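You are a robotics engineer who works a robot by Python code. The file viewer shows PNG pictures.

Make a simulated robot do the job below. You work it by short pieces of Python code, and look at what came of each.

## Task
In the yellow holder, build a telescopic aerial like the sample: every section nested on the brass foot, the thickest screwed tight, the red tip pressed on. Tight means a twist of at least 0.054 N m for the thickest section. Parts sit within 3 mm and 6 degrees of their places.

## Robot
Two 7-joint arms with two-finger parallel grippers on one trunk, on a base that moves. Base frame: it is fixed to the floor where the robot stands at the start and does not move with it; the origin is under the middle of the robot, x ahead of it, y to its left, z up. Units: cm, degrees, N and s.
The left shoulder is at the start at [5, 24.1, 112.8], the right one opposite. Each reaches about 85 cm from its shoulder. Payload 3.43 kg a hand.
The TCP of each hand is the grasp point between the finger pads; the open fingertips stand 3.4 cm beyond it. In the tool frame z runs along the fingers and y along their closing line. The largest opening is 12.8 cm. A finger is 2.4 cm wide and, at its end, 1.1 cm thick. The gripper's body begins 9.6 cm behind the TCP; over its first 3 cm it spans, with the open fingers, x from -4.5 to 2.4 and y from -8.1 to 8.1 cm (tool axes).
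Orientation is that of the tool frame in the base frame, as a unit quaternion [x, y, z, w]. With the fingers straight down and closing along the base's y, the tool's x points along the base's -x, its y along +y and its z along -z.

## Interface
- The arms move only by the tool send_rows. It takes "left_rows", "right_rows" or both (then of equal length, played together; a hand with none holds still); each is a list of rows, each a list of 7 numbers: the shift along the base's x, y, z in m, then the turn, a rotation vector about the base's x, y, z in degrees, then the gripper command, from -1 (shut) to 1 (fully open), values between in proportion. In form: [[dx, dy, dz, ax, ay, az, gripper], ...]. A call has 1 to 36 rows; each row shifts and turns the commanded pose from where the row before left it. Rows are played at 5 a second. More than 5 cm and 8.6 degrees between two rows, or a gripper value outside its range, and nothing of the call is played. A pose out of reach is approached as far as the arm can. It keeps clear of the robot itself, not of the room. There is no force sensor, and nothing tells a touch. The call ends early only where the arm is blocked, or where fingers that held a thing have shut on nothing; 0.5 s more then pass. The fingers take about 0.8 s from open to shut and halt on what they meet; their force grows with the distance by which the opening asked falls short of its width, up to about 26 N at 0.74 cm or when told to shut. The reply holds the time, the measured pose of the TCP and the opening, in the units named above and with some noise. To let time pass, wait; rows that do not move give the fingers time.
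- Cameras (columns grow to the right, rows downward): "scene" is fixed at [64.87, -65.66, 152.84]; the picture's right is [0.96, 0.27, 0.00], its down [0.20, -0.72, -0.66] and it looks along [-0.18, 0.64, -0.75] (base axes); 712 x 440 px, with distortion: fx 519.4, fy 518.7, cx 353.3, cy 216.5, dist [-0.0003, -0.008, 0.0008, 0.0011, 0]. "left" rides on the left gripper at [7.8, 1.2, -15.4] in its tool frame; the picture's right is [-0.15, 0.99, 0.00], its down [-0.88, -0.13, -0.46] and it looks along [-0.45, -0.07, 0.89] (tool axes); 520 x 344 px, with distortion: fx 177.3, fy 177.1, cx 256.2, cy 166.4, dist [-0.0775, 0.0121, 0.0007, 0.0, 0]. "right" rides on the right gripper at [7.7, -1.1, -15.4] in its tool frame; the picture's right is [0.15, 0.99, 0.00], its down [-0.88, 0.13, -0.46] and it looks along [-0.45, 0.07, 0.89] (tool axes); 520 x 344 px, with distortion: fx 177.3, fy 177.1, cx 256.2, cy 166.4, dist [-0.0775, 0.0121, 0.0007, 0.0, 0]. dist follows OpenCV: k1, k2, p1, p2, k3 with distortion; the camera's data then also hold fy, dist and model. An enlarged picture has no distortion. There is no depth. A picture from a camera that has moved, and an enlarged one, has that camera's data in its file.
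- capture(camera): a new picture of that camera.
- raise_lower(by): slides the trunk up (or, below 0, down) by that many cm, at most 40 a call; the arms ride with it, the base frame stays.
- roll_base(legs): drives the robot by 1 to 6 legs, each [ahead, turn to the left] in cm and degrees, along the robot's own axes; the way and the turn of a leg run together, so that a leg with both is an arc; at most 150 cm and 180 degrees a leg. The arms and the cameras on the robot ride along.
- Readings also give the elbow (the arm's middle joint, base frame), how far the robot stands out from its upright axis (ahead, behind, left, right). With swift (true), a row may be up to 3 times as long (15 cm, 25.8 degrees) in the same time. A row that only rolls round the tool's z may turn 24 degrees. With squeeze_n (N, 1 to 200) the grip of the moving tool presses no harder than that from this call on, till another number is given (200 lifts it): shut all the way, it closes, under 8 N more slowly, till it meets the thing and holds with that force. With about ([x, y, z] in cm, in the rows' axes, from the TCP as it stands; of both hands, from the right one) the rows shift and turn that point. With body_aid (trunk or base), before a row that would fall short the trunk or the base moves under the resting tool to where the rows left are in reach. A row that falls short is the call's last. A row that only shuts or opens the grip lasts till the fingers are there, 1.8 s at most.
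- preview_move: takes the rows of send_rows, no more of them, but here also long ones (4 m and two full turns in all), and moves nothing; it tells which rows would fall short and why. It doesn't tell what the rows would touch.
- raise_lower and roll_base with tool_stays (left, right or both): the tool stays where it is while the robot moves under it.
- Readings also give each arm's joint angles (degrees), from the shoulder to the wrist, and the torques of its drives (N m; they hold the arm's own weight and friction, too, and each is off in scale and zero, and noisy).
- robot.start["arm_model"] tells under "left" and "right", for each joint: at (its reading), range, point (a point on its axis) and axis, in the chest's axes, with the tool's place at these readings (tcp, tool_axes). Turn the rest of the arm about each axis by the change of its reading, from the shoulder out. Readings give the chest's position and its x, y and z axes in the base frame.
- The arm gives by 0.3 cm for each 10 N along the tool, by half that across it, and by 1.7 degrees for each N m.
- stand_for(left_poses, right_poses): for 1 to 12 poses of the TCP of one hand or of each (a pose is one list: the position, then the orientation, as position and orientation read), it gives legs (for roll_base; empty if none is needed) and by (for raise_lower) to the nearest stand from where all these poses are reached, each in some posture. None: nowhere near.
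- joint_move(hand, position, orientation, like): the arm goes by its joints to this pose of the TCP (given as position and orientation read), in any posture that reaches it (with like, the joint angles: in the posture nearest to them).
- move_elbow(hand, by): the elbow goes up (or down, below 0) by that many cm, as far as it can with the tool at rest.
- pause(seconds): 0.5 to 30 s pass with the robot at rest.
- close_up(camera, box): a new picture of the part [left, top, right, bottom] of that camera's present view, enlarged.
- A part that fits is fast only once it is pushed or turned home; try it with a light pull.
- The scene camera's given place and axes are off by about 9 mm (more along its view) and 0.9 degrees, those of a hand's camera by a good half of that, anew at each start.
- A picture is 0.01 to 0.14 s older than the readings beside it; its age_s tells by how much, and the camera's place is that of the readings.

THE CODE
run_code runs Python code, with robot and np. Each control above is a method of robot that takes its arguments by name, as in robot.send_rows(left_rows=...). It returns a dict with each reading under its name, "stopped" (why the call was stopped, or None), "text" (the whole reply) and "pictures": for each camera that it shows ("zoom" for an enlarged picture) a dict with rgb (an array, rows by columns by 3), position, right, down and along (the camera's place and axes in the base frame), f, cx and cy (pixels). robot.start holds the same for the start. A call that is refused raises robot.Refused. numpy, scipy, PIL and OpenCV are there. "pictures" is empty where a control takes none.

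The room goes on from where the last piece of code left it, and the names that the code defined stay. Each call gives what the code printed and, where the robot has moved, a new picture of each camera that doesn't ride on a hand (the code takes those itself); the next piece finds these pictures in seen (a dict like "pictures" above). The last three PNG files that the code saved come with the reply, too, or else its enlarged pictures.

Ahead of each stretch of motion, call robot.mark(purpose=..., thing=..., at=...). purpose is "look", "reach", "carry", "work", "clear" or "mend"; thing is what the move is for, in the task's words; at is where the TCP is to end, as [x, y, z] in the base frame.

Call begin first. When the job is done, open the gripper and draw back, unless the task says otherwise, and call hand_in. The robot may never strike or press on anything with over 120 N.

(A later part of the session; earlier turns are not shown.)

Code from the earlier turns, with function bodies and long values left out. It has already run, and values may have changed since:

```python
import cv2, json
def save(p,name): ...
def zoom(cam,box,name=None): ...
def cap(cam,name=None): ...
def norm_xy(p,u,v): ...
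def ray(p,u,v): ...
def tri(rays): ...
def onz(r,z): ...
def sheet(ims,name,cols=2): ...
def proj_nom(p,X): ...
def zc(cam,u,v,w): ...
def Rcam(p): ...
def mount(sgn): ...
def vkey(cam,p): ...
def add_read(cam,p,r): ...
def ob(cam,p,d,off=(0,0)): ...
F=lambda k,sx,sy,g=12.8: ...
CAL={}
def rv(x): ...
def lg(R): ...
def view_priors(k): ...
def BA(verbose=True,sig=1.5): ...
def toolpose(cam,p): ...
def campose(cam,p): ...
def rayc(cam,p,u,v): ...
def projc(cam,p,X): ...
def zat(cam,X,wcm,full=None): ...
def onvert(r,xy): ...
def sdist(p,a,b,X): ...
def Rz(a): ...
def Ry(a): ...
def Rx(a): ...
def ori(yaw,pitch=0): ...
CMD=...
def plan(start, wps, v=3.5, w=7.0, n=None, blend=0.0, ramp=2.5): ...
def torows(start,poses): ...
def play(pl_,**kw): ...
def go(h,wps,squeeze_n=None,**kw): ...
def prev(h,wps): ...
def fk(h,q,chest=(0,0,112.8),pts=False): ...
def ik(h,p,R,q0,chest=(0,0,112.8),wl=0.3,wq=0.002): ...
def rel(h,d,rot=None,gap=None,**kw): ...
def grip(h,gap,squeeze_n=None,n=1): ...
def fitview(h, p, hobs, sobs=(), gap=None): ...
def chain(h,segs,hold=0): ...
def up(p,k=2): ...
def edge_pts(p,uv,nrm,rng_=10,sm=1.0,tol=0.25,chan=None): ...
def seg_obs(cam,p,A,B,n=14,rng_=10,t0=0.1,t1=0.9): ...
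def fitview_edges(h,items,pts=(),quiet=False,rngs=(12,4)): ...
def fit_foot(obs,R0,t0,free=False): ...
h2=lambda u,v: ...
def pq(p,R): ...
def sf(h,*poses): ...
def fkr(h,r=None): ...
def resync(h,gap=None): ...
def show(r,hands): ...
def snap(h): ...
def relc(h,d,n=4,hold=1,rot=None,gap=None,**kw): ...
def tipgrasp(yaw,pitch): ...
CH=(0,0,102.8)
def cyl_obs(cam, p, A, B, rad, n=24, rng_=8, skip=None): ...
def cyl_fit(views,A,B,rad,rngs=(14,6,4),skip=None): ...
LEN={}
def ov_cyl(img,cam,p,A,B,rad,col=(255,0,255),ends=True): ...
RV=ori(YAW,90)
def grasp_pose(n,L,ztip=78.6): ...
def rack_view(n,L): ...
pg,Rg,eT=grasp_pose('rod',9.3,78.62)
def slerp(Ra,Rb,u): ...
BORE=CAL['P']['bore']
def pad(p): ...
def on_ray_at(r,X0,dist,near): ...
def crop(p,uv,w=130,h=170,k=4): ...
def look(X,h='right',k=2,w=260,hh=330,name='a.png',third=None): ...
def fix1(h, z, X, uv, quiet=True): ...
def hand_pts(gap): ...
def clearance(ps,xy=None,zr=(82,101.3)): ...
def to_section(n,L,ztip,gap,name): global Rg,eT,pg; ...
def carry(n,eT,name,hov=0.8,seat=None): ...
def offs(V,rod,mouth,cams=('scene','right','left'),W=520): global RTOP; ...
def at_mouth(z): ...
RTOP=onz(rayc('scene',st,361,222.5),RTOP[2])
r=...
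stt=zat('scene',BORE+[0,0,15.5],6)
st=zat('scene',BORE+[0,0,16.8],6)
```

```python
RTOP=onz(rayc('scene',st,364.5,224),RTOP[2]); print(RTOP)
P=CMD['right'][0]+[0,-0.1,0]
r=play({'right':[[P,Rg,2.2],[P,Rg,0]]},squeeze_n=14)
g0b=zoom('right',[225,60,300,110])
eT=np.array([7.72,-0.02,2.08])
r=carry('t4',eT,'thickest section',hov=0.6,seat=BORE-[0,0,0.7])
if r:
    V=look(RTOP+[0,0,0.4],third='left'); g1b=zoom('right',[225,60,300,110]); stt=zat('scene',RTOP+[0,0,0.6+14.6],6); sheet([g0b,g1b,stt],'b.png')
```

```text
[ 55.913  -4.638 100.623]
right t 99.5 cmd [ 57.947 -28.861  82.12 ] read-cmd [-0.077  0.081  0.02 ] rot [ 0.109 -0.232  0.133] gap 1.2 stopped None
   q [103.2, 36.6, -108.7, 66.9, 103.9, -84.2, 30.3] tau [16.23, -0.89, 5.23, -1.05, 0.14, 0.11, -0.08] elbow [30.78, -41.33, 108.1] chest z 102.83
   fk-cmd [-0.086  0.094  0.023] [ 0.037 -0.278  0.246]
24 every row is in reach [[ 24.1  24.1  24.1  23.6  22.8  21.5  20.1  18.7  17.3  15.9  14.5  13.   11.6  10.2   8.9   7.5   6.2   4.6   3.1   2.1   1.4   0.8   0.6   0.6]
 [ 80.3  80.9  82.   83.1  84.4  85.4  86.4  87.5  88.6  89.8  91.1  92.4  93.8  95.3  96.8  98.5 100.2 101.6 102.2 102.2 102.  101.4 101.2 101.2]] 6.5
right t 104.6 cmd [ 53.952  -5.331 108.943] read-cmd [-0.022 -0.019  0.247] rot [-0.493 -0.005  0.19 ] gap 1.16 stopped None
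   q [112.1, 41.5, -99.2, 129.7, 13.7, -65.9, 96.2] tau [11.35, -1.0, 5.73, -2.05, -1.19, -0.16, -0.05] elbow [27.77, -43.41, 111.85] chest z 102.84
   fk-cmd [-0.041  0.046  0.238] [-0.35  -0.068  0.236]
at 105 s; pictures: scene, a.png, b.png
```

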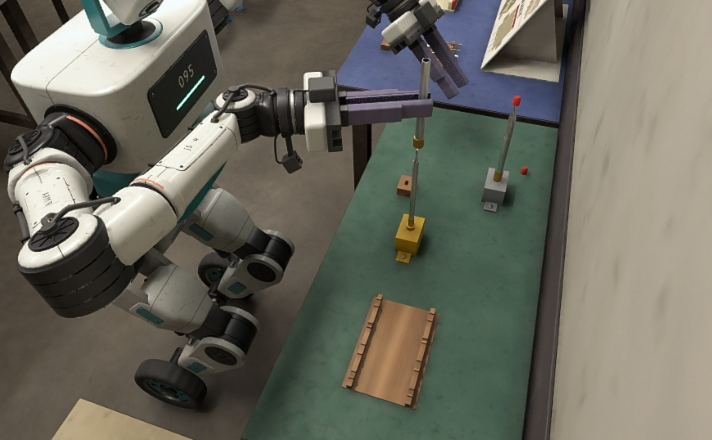

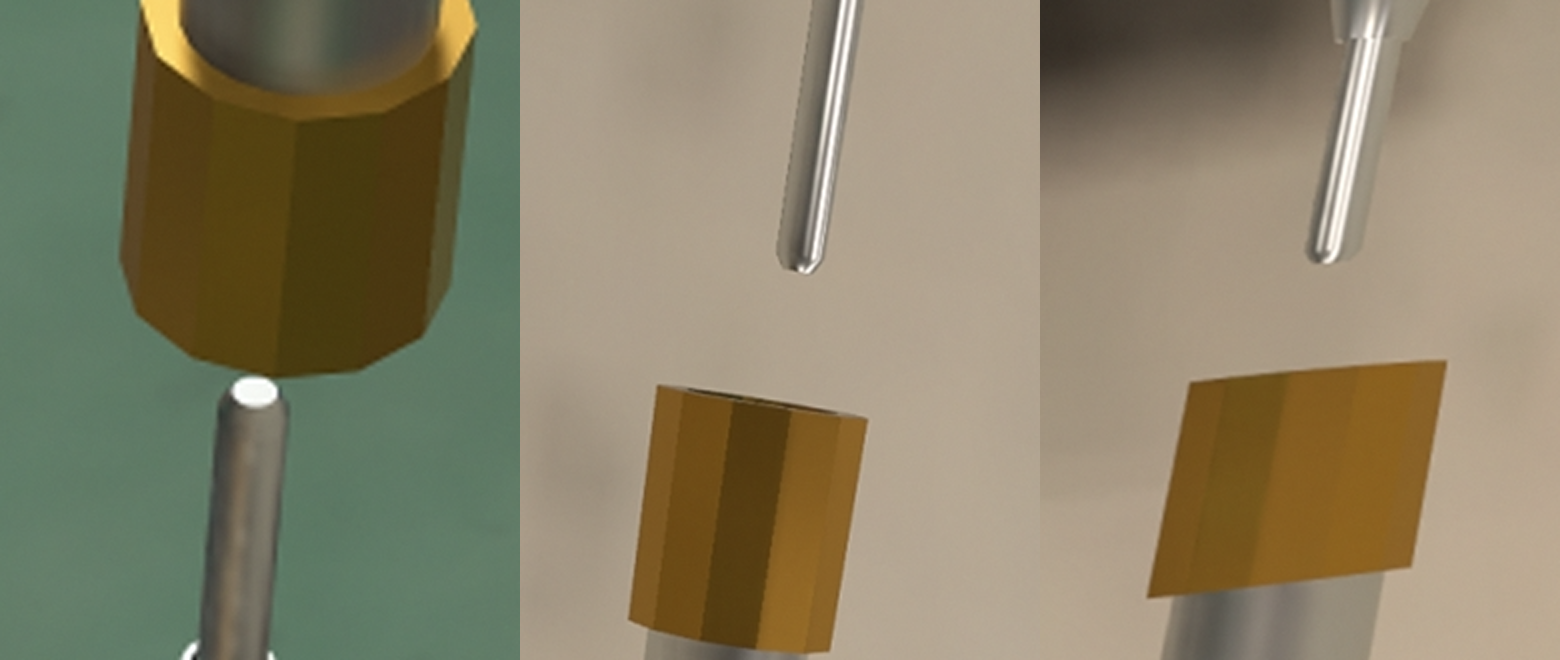

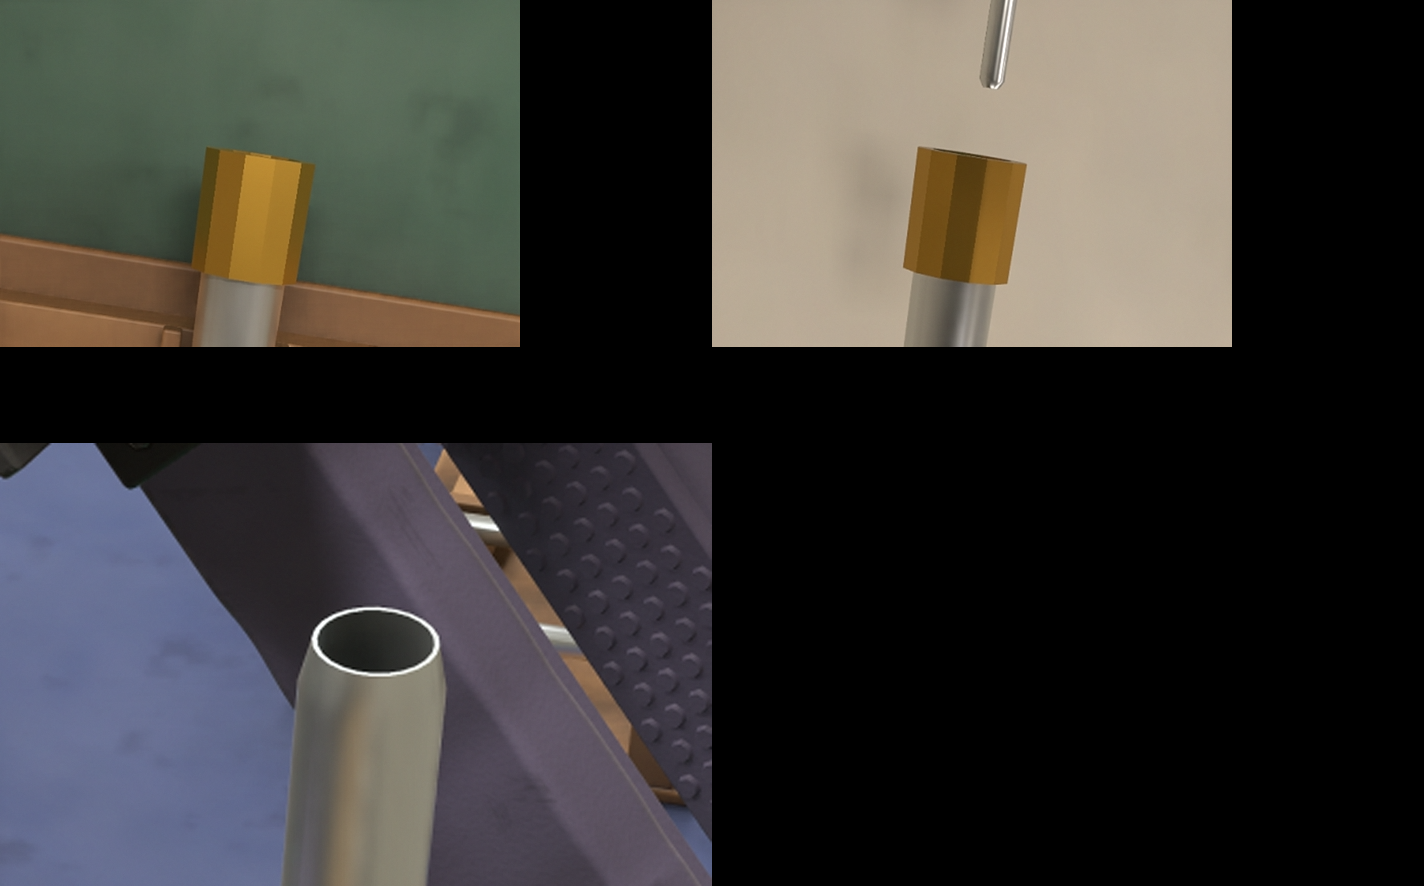

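```python
M=offs(V,[(255,392),(798.5,274),(1331,264)],[(285.5,273),(762.5,402),(1318,371.5)])
TT=on_ray_at(rayc('scene',stt,376,641.5-443),M,LEN['t4'],M+[0,0,15]); print('tilt',np.degrees((TT-M)[:2]/14.6))
R,t=toolpose('right',V[1]); eT=R.T@(M-t); print(eT,R.T@(TT-t),t-CMD['right'][0])
d=RTOP+[-0.04,0,0]-M; P=CMD['right'][0]+[d[0],d[1],0]
r=play({'right':chain('right',[([(P+[0,0,-0.6],),(P+[0,0,d[2]-2.0],)],dict(n=6))])})
V=look(RTOP+[0,0,-2.0],third='left')
```

```text
rod top [ 55.913  -4.636 100.623] mouth-rod [ 0.102 -0.086  0.847] [0.011 0.001 0.011]
tilt [0.259 0.066]
[ 7.698 -0.014  2.132] [-6.935 -0.13   2.173] [ 0.051 -0.057  0.229]
right t 106.2 cmd [ 53.81   -5.245 106.096] read-cmd [-0.04  -0.075  0.154] rot [-0.319 -0.056  0.363] gap 1.16 stopped None
   q [108.9, 41.3, -101.9, 131.1, 7.8, -67.5, 98.9] tau [11.44, -0.26, 5.72, -1.29, -1.18, -0.28, -0.07] elbow [28.35, -42.99, 110.29] chest z 102.79
   fk-cmd [-0.012 -0.073  0.133] [-0.369 -0.007  0.224]
at 106 s; pictures: scene, a.png
```

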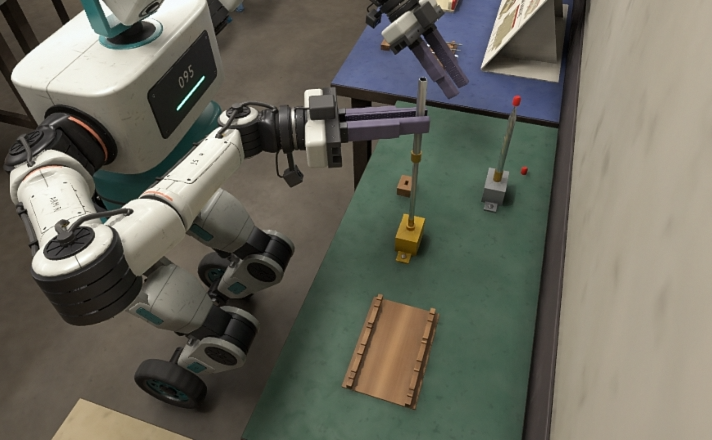

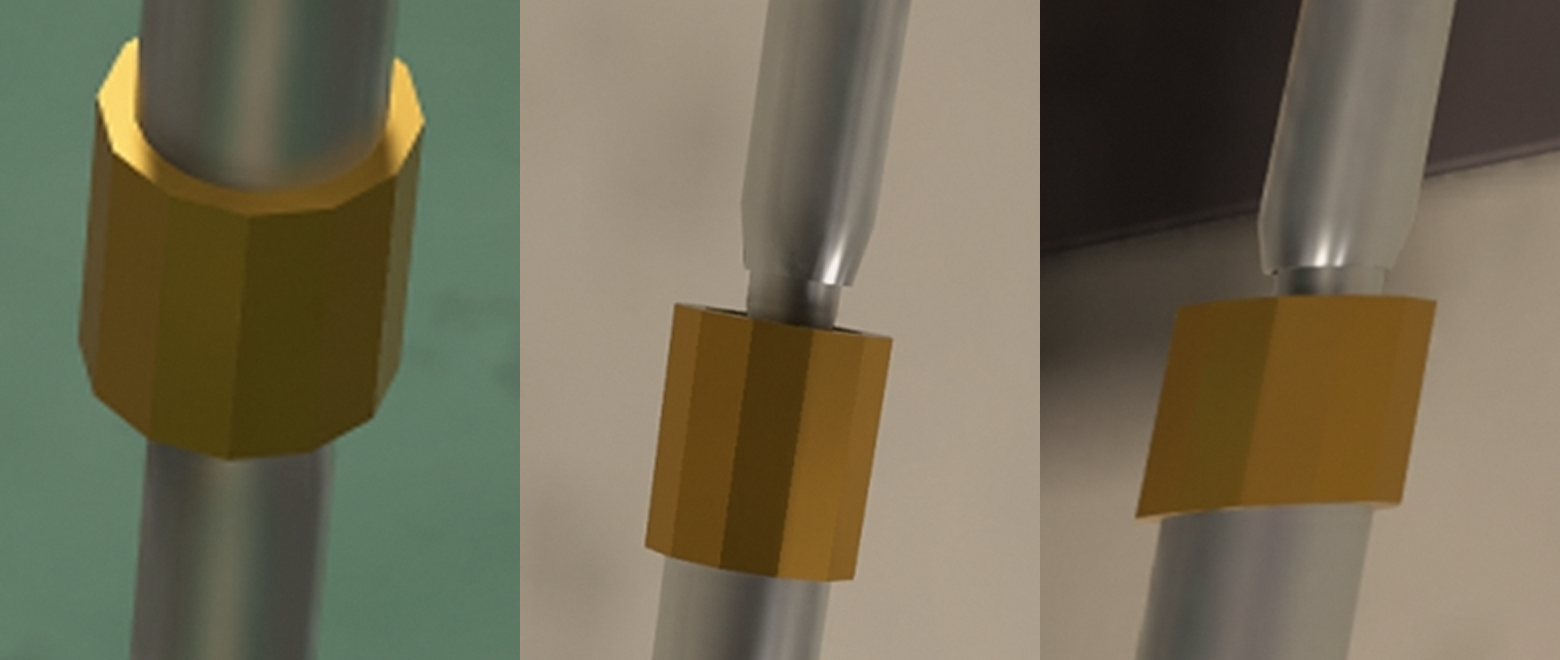

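```python
BIAS=np.array([0.0,-0.05,0.12])
r=relc('right',[0.03,0.05,-0.8],n=3,hold=0)
if r['right_joint torques'][4]<-0.6:
    r=play({'right':chain('right',[([(at_mouth(95),),(at_mouth(84.95),)],dict(v=1.2,ramp=4,blend=1))])})
V=look(BORE+[0,0,0.8],k=2,hh=340); stt=zat('scene',BORE+[0,0,16.5],6); save(stt,'b.png')
```

```text
right t 107.2 cmd [ 53.84   -5.195 105.296] read-cmd [-0.    -0.065  0.214] rot [-0.413  0.009  0.269] gap 1.16 stopped None
   q [107.6, 41.1, -102.3, 131.2, 6.2, -67.9, 99.3] tau [11.52, -0.02, 5.73, -1.19, -1.2, -0.13, -0.08] elbow [28.51, -43.26, 109.99] chest z 102.79
   fk-cmd [-0.033 -0.039  0.097] [-0.401  0.068  0.266]
right t 110.7 cmd [53.812 -5.249 92.528] read-cmd [-0.012 -0.031  0.032] rot [-0.413  0.009  0.269] gap 1.16 stopped None
   q [90.8, 38.5, -112.7, 127.9, -19.4, -72.1, 108.3] tau [12.62, 0.37, 5.95, 1.09, -1.06, -0.42, -0.13] elbow [30.5, -42.05, 102.36] chest z 102.75
   fk-cmd [-0.1   -0.07   0.185] [-0.362 -0.05   0.201]
at 111 s; pictures: scene, a.png, b.png
```

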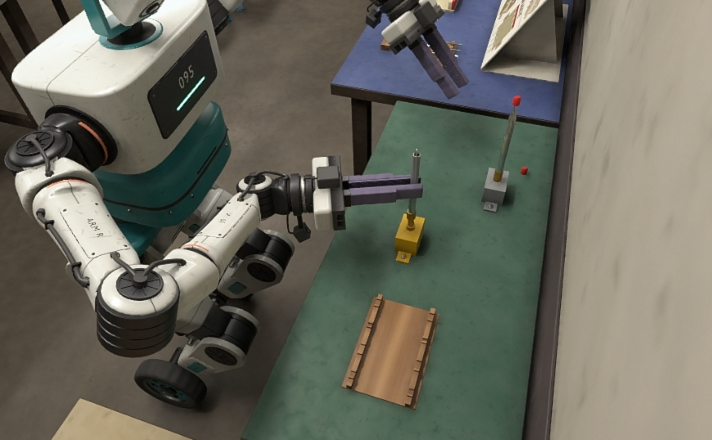

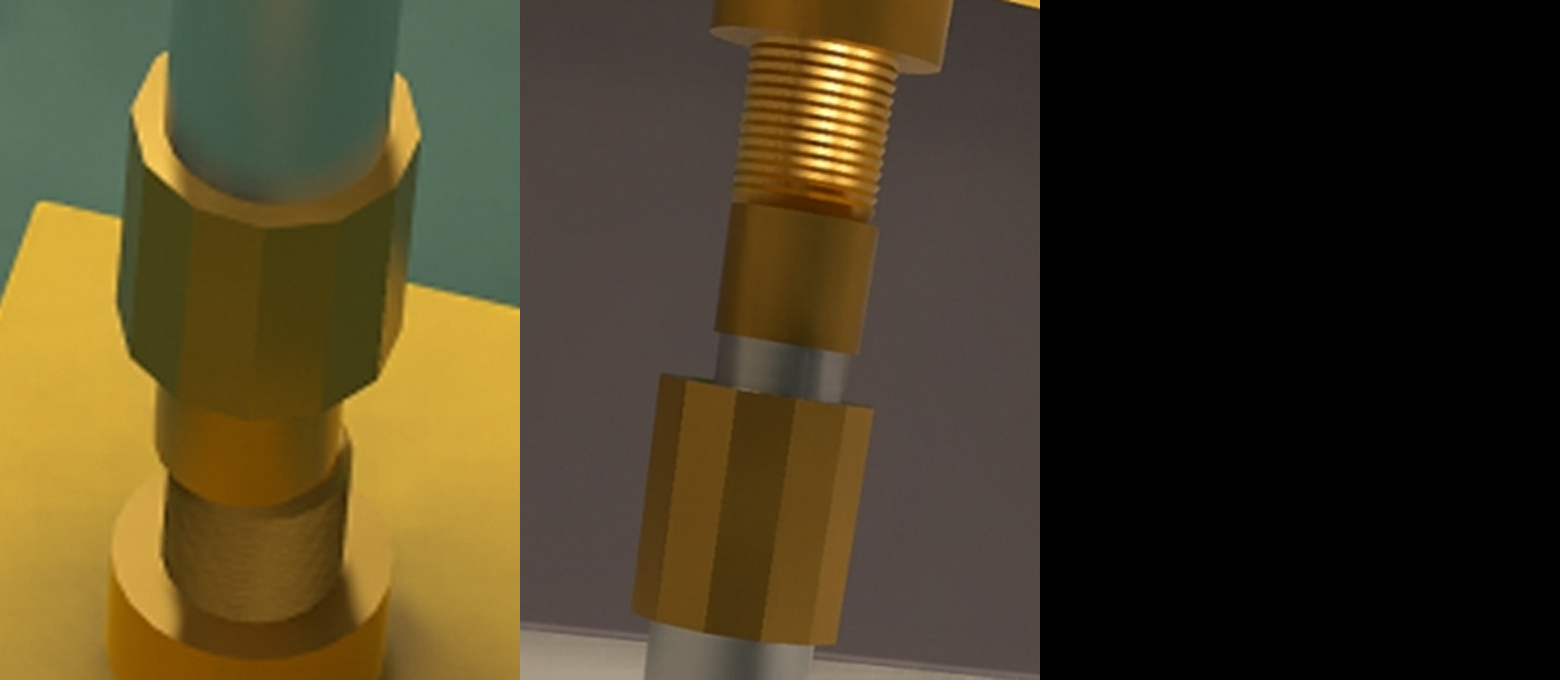

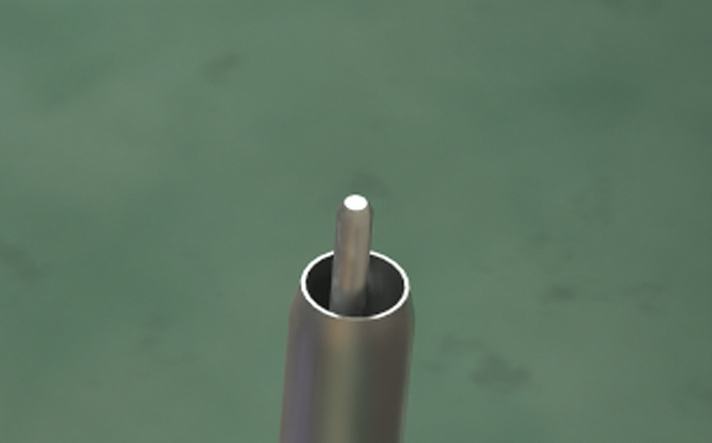

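```python
for dz,n in ((0.55,2),(0.6,2),(0.3,1),(0.25,1)):
    r=relc('right',[0,0,-dz],n=n,hold=0)
    if r['right_joint torques'][4]>-0.75: break
V=look(BORE+[0,0,0.0],k=2,hh=340); stt=zat('scene',BORE+[0,0,15.5],6); g2b=zoom('right',[225,60,300,110]); sheet([stt,g2b],'b.png')
print('mouth z',(CMD['right'][0]+BIAS+RV@eT))
```

```text
right t 111.3 cmd [53.812 -5.249 91.978] read-cmd [ 0.178 -0.091  0.162] rot [-0.413  0.009  0.11 ] gap 1.16 stopped None
   q [90.0, 38.4, -112.9, 127.3, -20.4, -71.9, 108.6] tau [11.99, -0.34, 5.54, 0.72, -1.13, -0.48, -0.11] elbow [30.6, -41.77, 101.77] chest z 102.76
   fk-cmd [ 0.016 -0.073  0.234] [-0.379 -0.095  0.242]
right t 112.1 cmd [53.812 -5.249 91.378] read-cmd [ 0.008 -0.081  0.022] rot [-0.479 -0.084  0.204] gap 1.16 stopped None
   q [88.9, 38.1, -113.2, 126.9, -21.6, -72.3, 108.8] tau [12.01, -0.39, 5.69, 0.84, -1.13, -0.34, -0.07] elbow [30.75, -41.99, 101.53] chest z 102.76
   fk-cmd [-0.072 -0.028  0.145] [-0.453 -0.126  0.174]
right t 112.8 cmd [53.812 -5.249 91.078] read-cmd [ 0.098 -0.091  0.132] rot [-0.399 -0.07   0.124] gap 1.16 stopped None
   q [88.4, 37.9, -113.3, 126.6, -22.0, -72.4, 108.9] tau [11.77, -0.53, 5.81, 1.02, -1.08, -0.4, -0.1] elbow [30.71, -41.85, 101.32] chest z 102.76
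   fk-cmd [-0.063  0.017  0.091] [-0.491 -0.034  0.134]
right t 113.4 cmd [53.812 -5.249 90.828] read-cmd [-0.092  0.029  0.182] rot [-0.464 -0.164  0.19 ] gap 1.16 stopped None
   q [88.1, 37.9, -113.3, 126.6, -22.5, -72.5, 109.0] tau [11.61, -0.08, 5.37, 1.24, -1.06, -0.33, -0.01] elbow [30.56, -41.58, 101.23] chest z 102.76
   fk-cmd [-0.123  0.041  0.284] [-0.372 -0.205  0.197]
mouth z [55.821 -4.583 83.25 ]
at 113 s; pictures: scene, a.png, b.png
```

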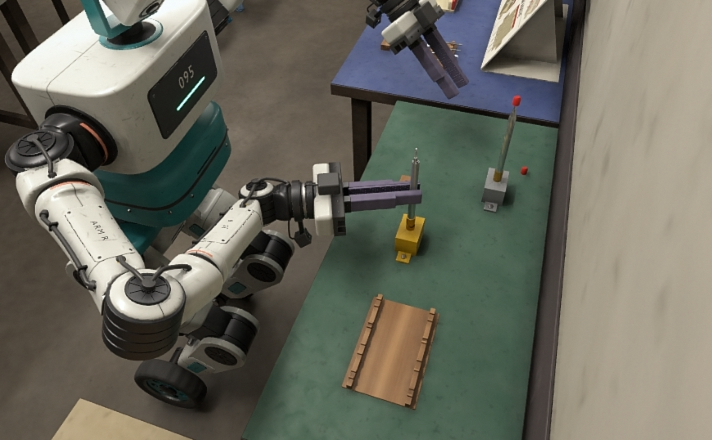

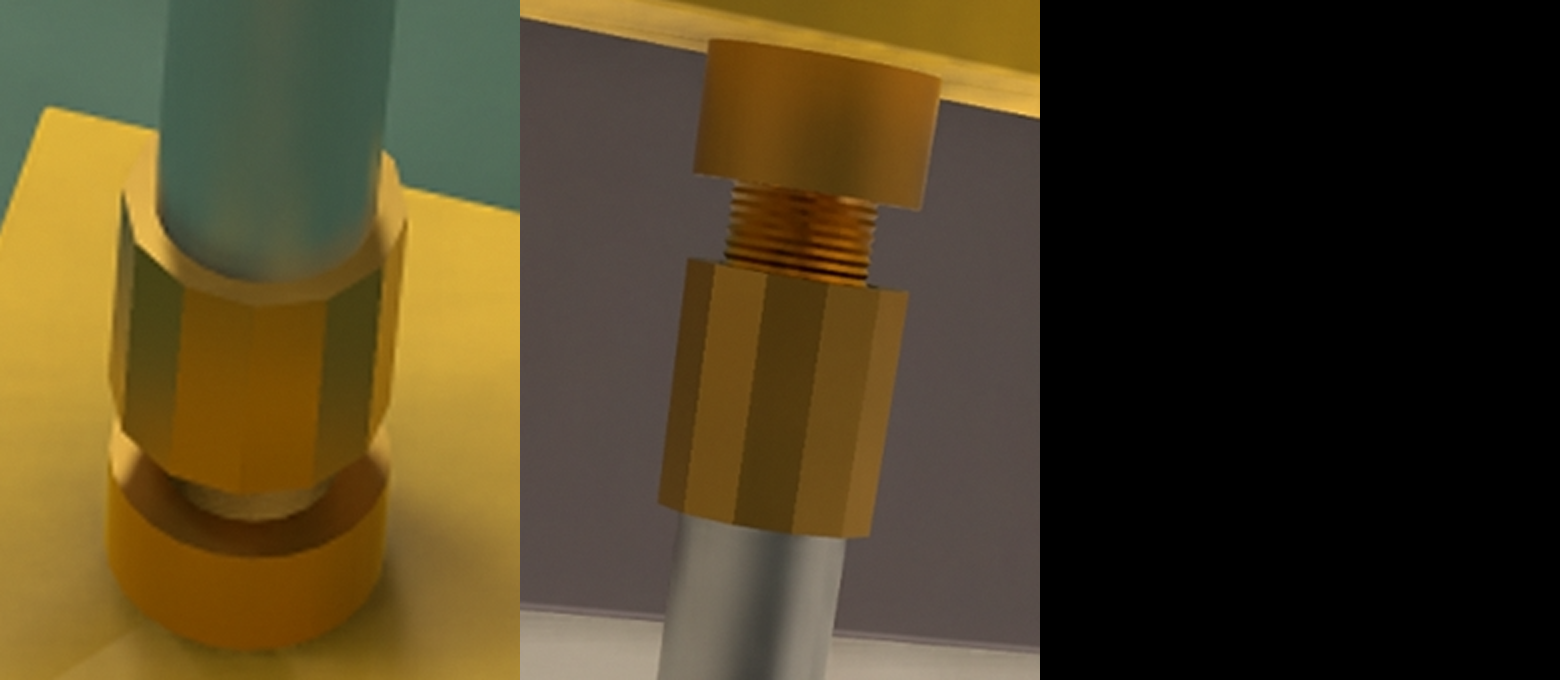

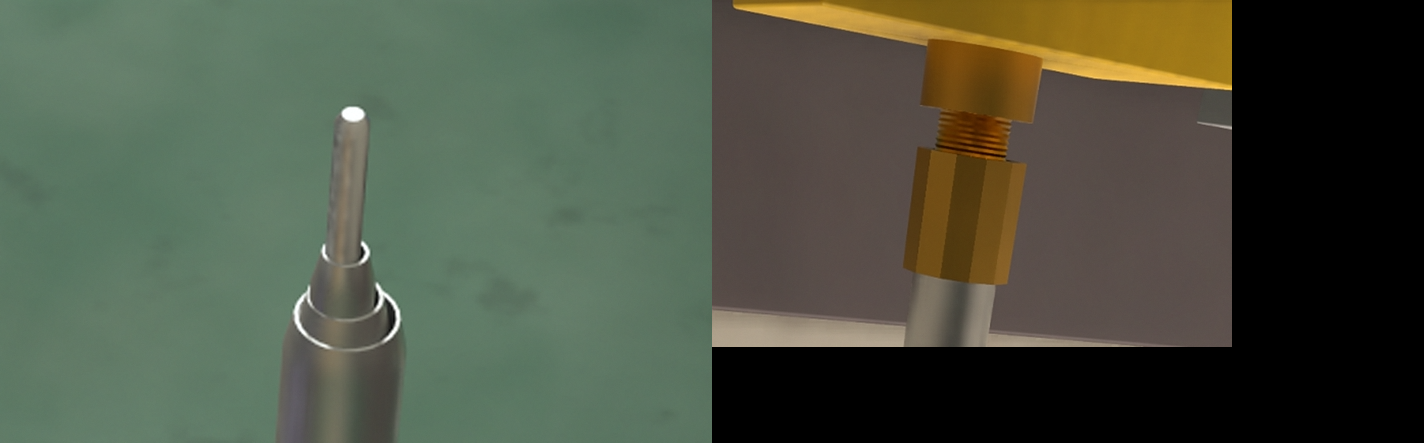

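```python
for dz,n in ((0.25,1),(0.15,1),(0.12,1)):
    r=relc('right',[0,0,-dz],n=n,hold=0)
    if r['right_joint torques'][4]>-0.75: break
V=look(BORE+[0,0,-0.3],k=2,hh=340)
print('mouth z',(CMD['right'][0]+BIAS+RV@eT))
```

```text
right t 114.1 cmd [53.812 -5.249 90.578] read-cmd [-0.102 -0.061  0.232] rot [-0.131 -0.188  0.204] gap 1.16 stopped None
   q [87.7, 38.1, -113.5, 126.6, -23.2, -72.5, 109.3] tau [11.0, -0.42, 5.07, 0.84, -0.7, -0.19, -0.08] elbow [30.65, -41.86, 100.97] chest z 102.76
   fk-cmd [-0.209 -0.062  0.294] [-0.236 -0.242  0.226]
mouth z [55.821 -4.583 83.   ]
at 114 s; pictures: scene, a.png
```

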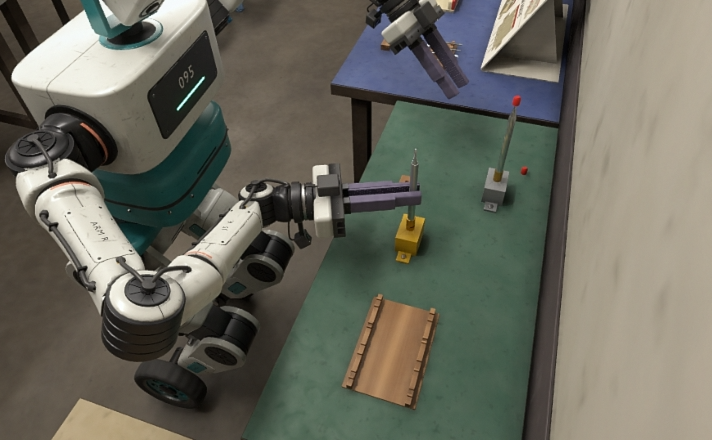

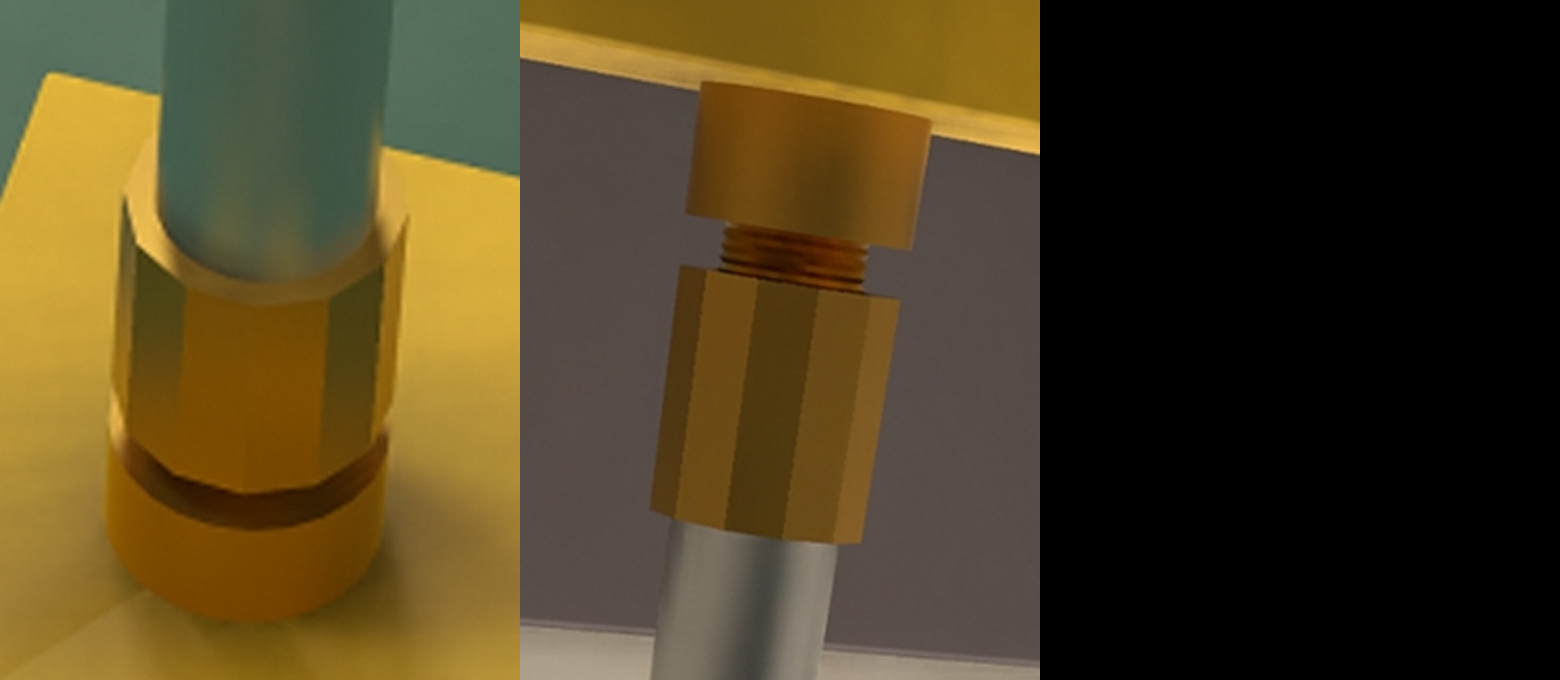

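```python
PSC=np.array([BORE[0],BORE[1],97.6])
for dz in (0,-8,-15):
    D=np.array([0,0,dz])
    print(dz,ik('right',PSC+D,ori(20),np.array([110,20,-100,60,105,-100,40.]),CH)[0].round(0))
    prev('right',[(CMD['right'][0]+D*0.3,),(PSC+D,ori(20))]+[(PSC+D,ori(y)) for y in (120,180,200,210,220,230,180,120,60,0,-60,-80,-90,-100,-110)])
```

```text
0 [ 113.    3.  -96.   47.  110. -101.   25.]
right hand would fall short: row 8, 9 (row 8: joint 7 at its end (1 is at the shoulder); short by 0.2 cm and 11.0 degrees; another posture of the arm reaches the last pose; with body_aid the robot looks for a place from which the rows are in reach)
-8 [105.   7. -97.  57. 105. -94.  30.]
right hand would fall short: row 8 (row 8: joint 7 at its end (1 is at the shoulder); short by 0.1 cm and 7.0 degrees; another posture of the arm reaches the last pose; with body_aid the robot looks for a place from which the rows are in reach)
-15 [ 97.   9. -97.  61.  99. -89.  32.]
right hand would fall short: row 8 (row 8: joint 7 at its end (1 is at the shoulder); short by 0.3 cm and 6.0 degrees; another posture of the arm reaches the last pose; with body_aid the robot looks for a place from which the rows are in reach)
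at 114 s; pictures: scene
```

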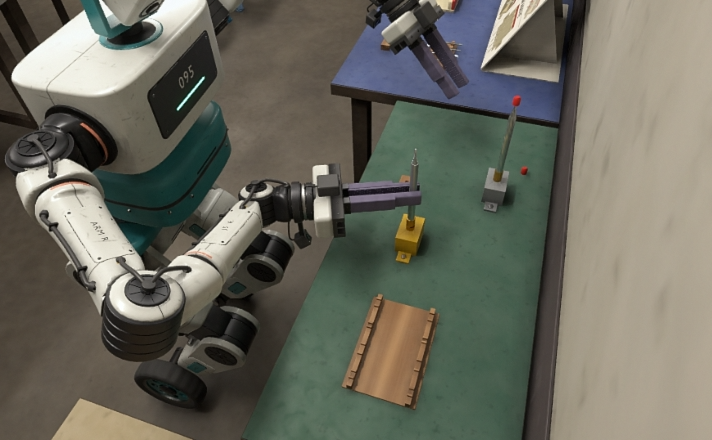

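```python
def roll(h,P0,P1,y0,y1,gap,vmax=22,ramp=2):
    N=int(np.ceil(abs(y1-y0)/vmax+ramp)); k=np.arange(N)+0.5; sp=np.minimum(1,np.minimum(k,N-k)/ramp); u=np.cumsum(sp)/sp.sum()
    return [[P0+(P1-P0)*s,ori(y0+(y1-y0)*s),gap] for s in u]
robot.mark(purpose='reach',thing='thickest section',at=[float(x) for x in PSC])
P=CMD['right'][0]
ps=[[P,RV,4.5]]+plan([P,RV,4.5],[(PSC,ori(20),4.5)],v=2,w=7,ramp=3)+roll('right',PSC,PSC,20,203,3.2)
c=clearance(ps,zr=(82,100.7)); pv=robot.preview_move(right_rows=torows(CMD['right'],ps))['text']; print(len(ps),pv,c)
if pv.startswith('every') and c.min()>1.4:
    r=play({'right':ps}); print(r["right joints allow a turn about the tool's z of"])
    def nut_look(name='a.png'):
        X=BORE+[0,0,-0.6]; pl_=snap('left'); s=zat('scene',X,6); y=zat('left',X,7,pl_); s=crop(s,projc('scene',s,X),260,330,2); y=crop(y,projc('left',y,X),260,330,2)
        g=zoom('right',[215,125,297,180]); g=dict(rgb=cv2.resize(g['rgb'][:330,130:390],None,fx=2,fy=2,interpolation=cv2.INTER_CUBIC))
        sheet([s,y,g],name,cols=3); return s,y
    N0=nut_look(); p=snap('right'); sheet([p,zat('right',BORE+[0,0,13],10,p),zat('scene',BORE+[0,0,13],14)],'b.png')
```

```text
28 every row is in reach [2.2 2.2 2.2 2.2 2.2 2.2 2.2 2.2 2.2 2.2 2.2 2.2 2.2 2.2 2.2 2.2 2.3 1.6 1.6 1.6 1.6 1.6 1.6 1.6 1.6 1.6 1.6 1.6]
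right t 120.5 cmd [55.821 -4.583 97.6  ] read-cmd [0.029 0.003 0.05 ] rot [-0.046  0.225  0.317] gap 3.14 stopped None
   q [109.0, 3.0, -87.6, 46.5, 101.8, -105.6, -157.7] tau [16.24, 0.74, 3.96, -1.2, -0.02, -0.05, -0.03] elbow [34.08, -23.66, 113.06] chest z 102.7
   fk-cmd [-0.115 -0.072  0.044] [-0.164  0.171  0.196]
[340.0, -10.0]
at 121 s; pictures: scene, a.png, b.png
```

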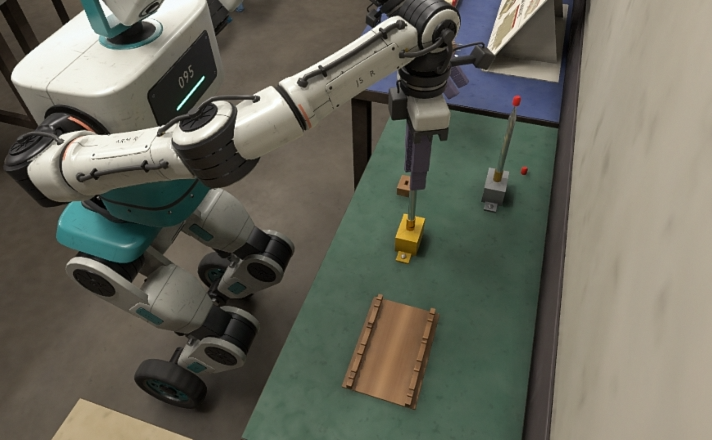

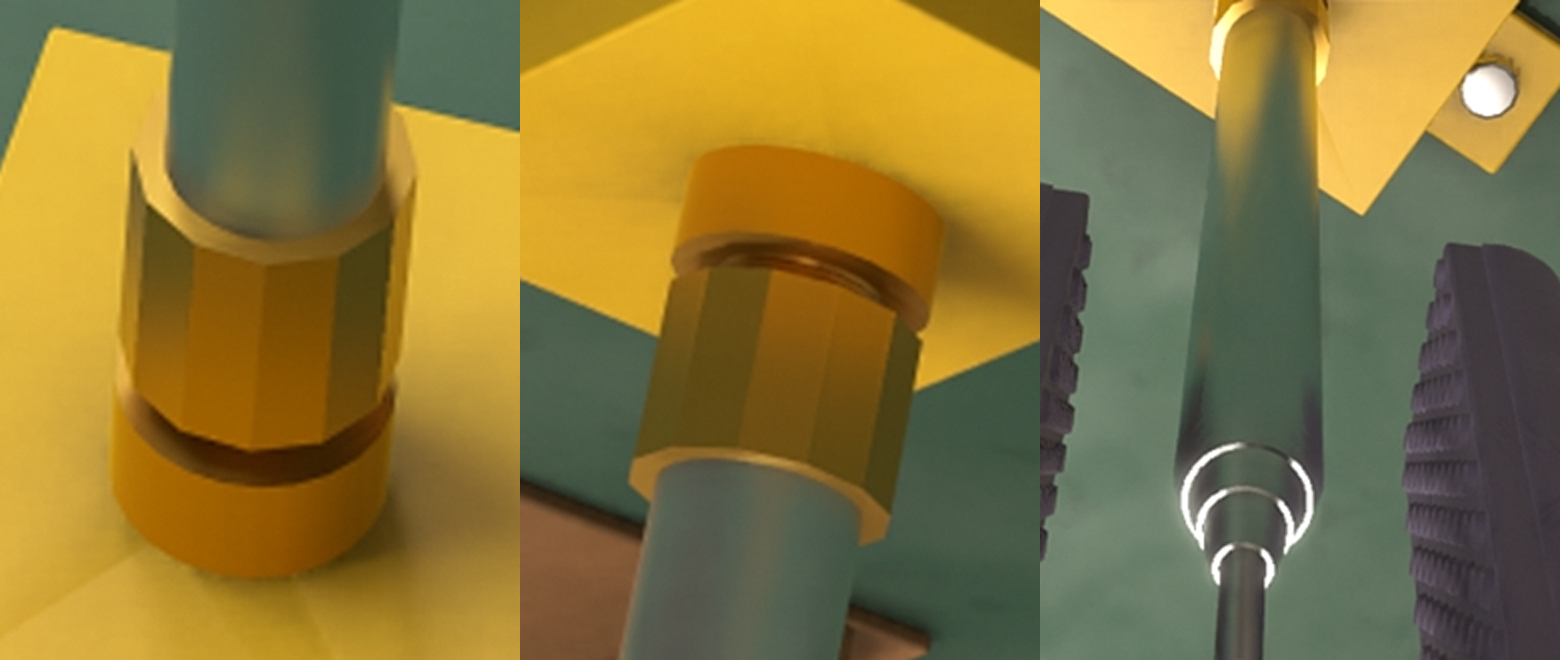

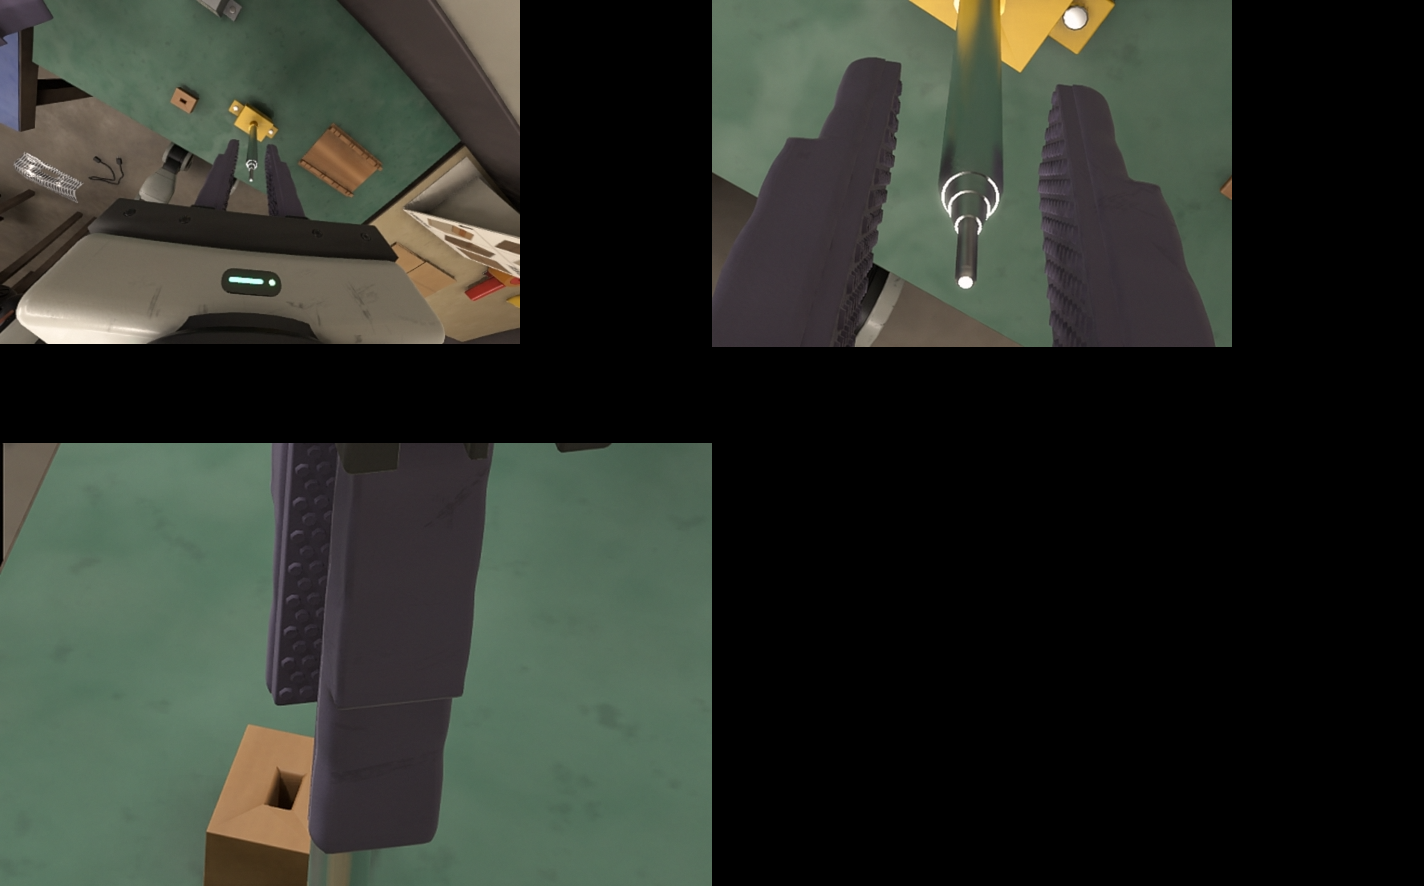

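```python
z=zat('right',BORE+[0,0,13],10,p); R,t=toolpose('right',z); X4=onz(rayc('right',z,258,196),97.75); off=R.T@(X4-t); print('t4 top',X4,off)
if np.abs(off[:2]).max()<0.25:
    Pq=PSC.copy(); Pq[:2]+=0.7*(X4-t)[:2]
    robot.mark(purpose='work',thing='thickest section',at=[float(x) for x in PSC-[0,0,0.18]])
    ps=[[Pq,ori(203),2.4],[Pq,ori(203),0]]+roll('right',Pq-[0,0,0.06],PSC-[0,0,0.18],203,-117,0,vmax=20)
    try:
        r=play({'right':ps},squeeze_n=9)
        N1=nut_look()
    except robot.Refused as ex: print('refused',ex)
```

```text
t4 top [55.814 -4.562 97.75 ] [ 0.03   0.015 -0.096]
right t 126.3 cmd [55.821 -4.583 97.42 ] read-cmd [ 0.039 -0.027  0.19 ] rot [ 0.022 -0.255 -0.07 ] gap 1.23 stopped None
   q [119.2, 1.7, -112.6, 47.7, 125.4, -95.0, 158.8] tau [14.93, 1.96, 2.72, -2.3, 0.19, 0.04, -0.06] elbow [32.35, -23.3, 117.52] chest z 102.83
   fk-cmd [-0.105  0.018  0.149] [ 0.073 -0.158 -0.104]
at 126 s; pictures: scene, a.png
```

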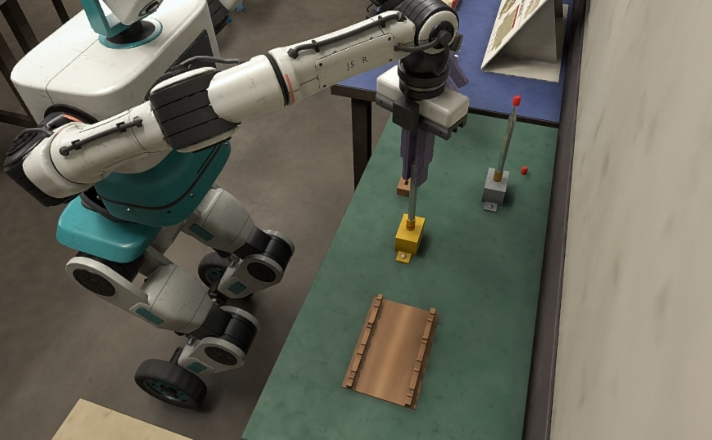

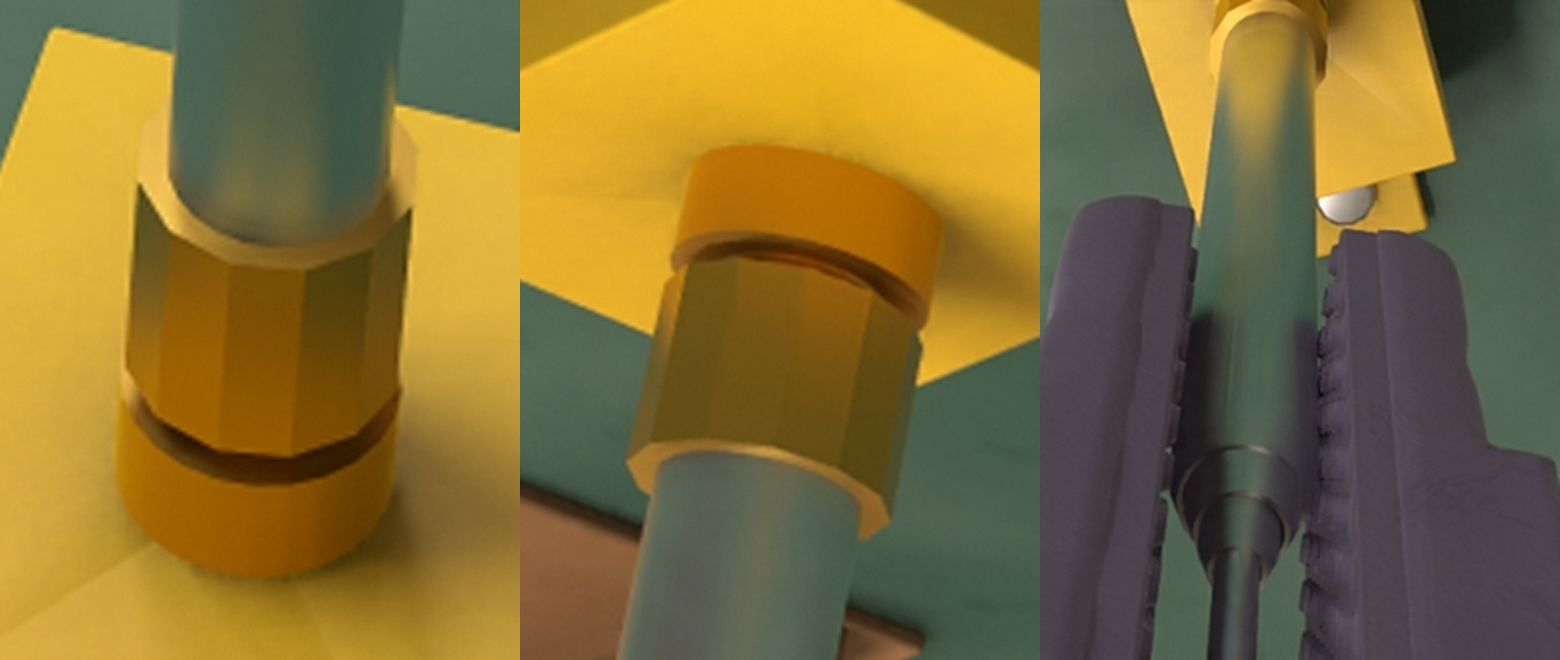

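```python
def stroke(y1=-117,dz=0.09,sq=9,y_from=-117):
    P0=CMD['right'][0].copy(); P1=PSC-[0,0,0.15]
    ps=[[P0,ori(y_from),2.6]]+roll('right',P0,P1,y_from,203,2.6,vmax=23,ramp=1.5)+[[P1,ori(203),0]]+roll('right',P1,P1-[0,0,dz],203,y1,0,vmax=21,ramp=2)
    return play({'right':ps},squeeze_n=sq)
NS=[N0,N1]
robot.mark(purpose='work',thing='thickest section',at=[float(x) for x in PSC-[0,0,0.24]])
r=stroke(); NS.append(nut_look('a.png'))
if not r['stopped'] and abs(r['right_joint torques'][6]+0.07)<0.06:
    r=stroke(); NS.append(nut_look('b.png'))
```

```text
right t 135.9 cmd [55.821 -4.583 97.36 ] read-cmd [0.079 0.043 0.1  ] rot [ 0.098  0.06  -0.326] gap 1.2 stopped None
   q [119.1, 1.8, -112.7, 47.9, 125.4, -94.9, 158.9] tau [14.84, 1.92, 3.0, -2.07, 0.3, -0.22, -0.01] elbow [32.35, -23.3, 117.52] chest z 102.79
   fk-cmd [-0.097 -0.033  0.005] [ 0.013 -0.053 -0.177]
at 136 s; pictures: scene, a.png
```

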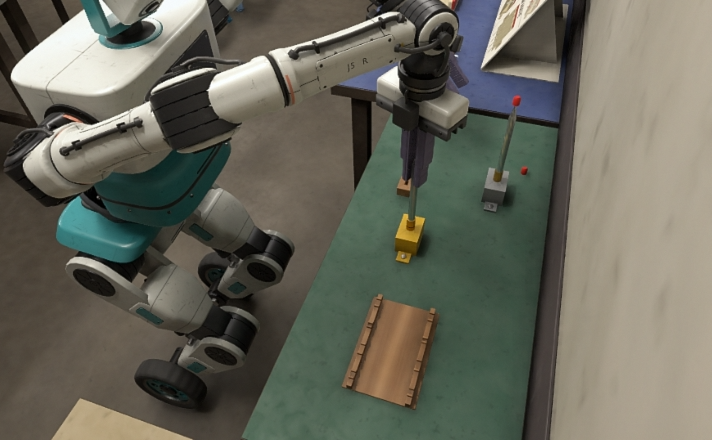

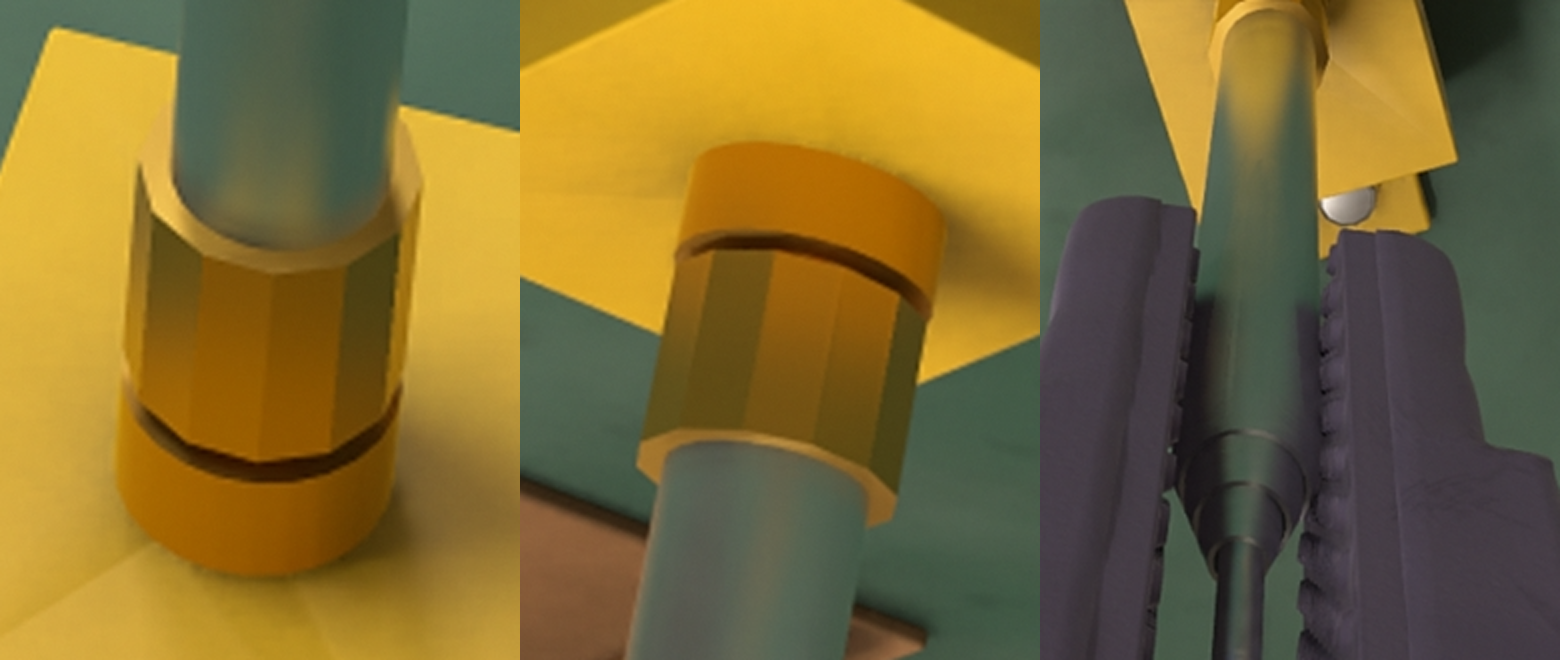

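```python
r=stroke(); NS.append(nut_look('a.png'))
SC=np.mean([CAL['P'][n] for n in ('SA','SB','SC','SD')],0)
X=SC+[0,0,1.2]; s=zat('scene',X,6); y=zat('left',X,7,snap('left')); sheet([crop(s,projc('scene',s,X),260,330,2),crop(y,projc('left',y,X),260,330,2)],'b.png')
```

```text
right t 145.5 cmd [55.821 -4.583 97.36 ] read-cmd [0.029 0.013 0.07 ] rot [ 0.18  -0.293  0.087] gap 1.2 stopped None
   q [119.0, 2.2, -111.8, 48.5, 124.5, -95.0, 159.1] tau [15.35, 1.66, 2.8, -2.44, 0.14, 0.08, -0.05] elbow [32.76, -23.63, 117.11] chest z 102.84
   fk-cmd [-0.115 -0.048  0.15 ] [-0.002 -0.282  0.119]
at 145 s; pictures: scene, a.png, b.png
```

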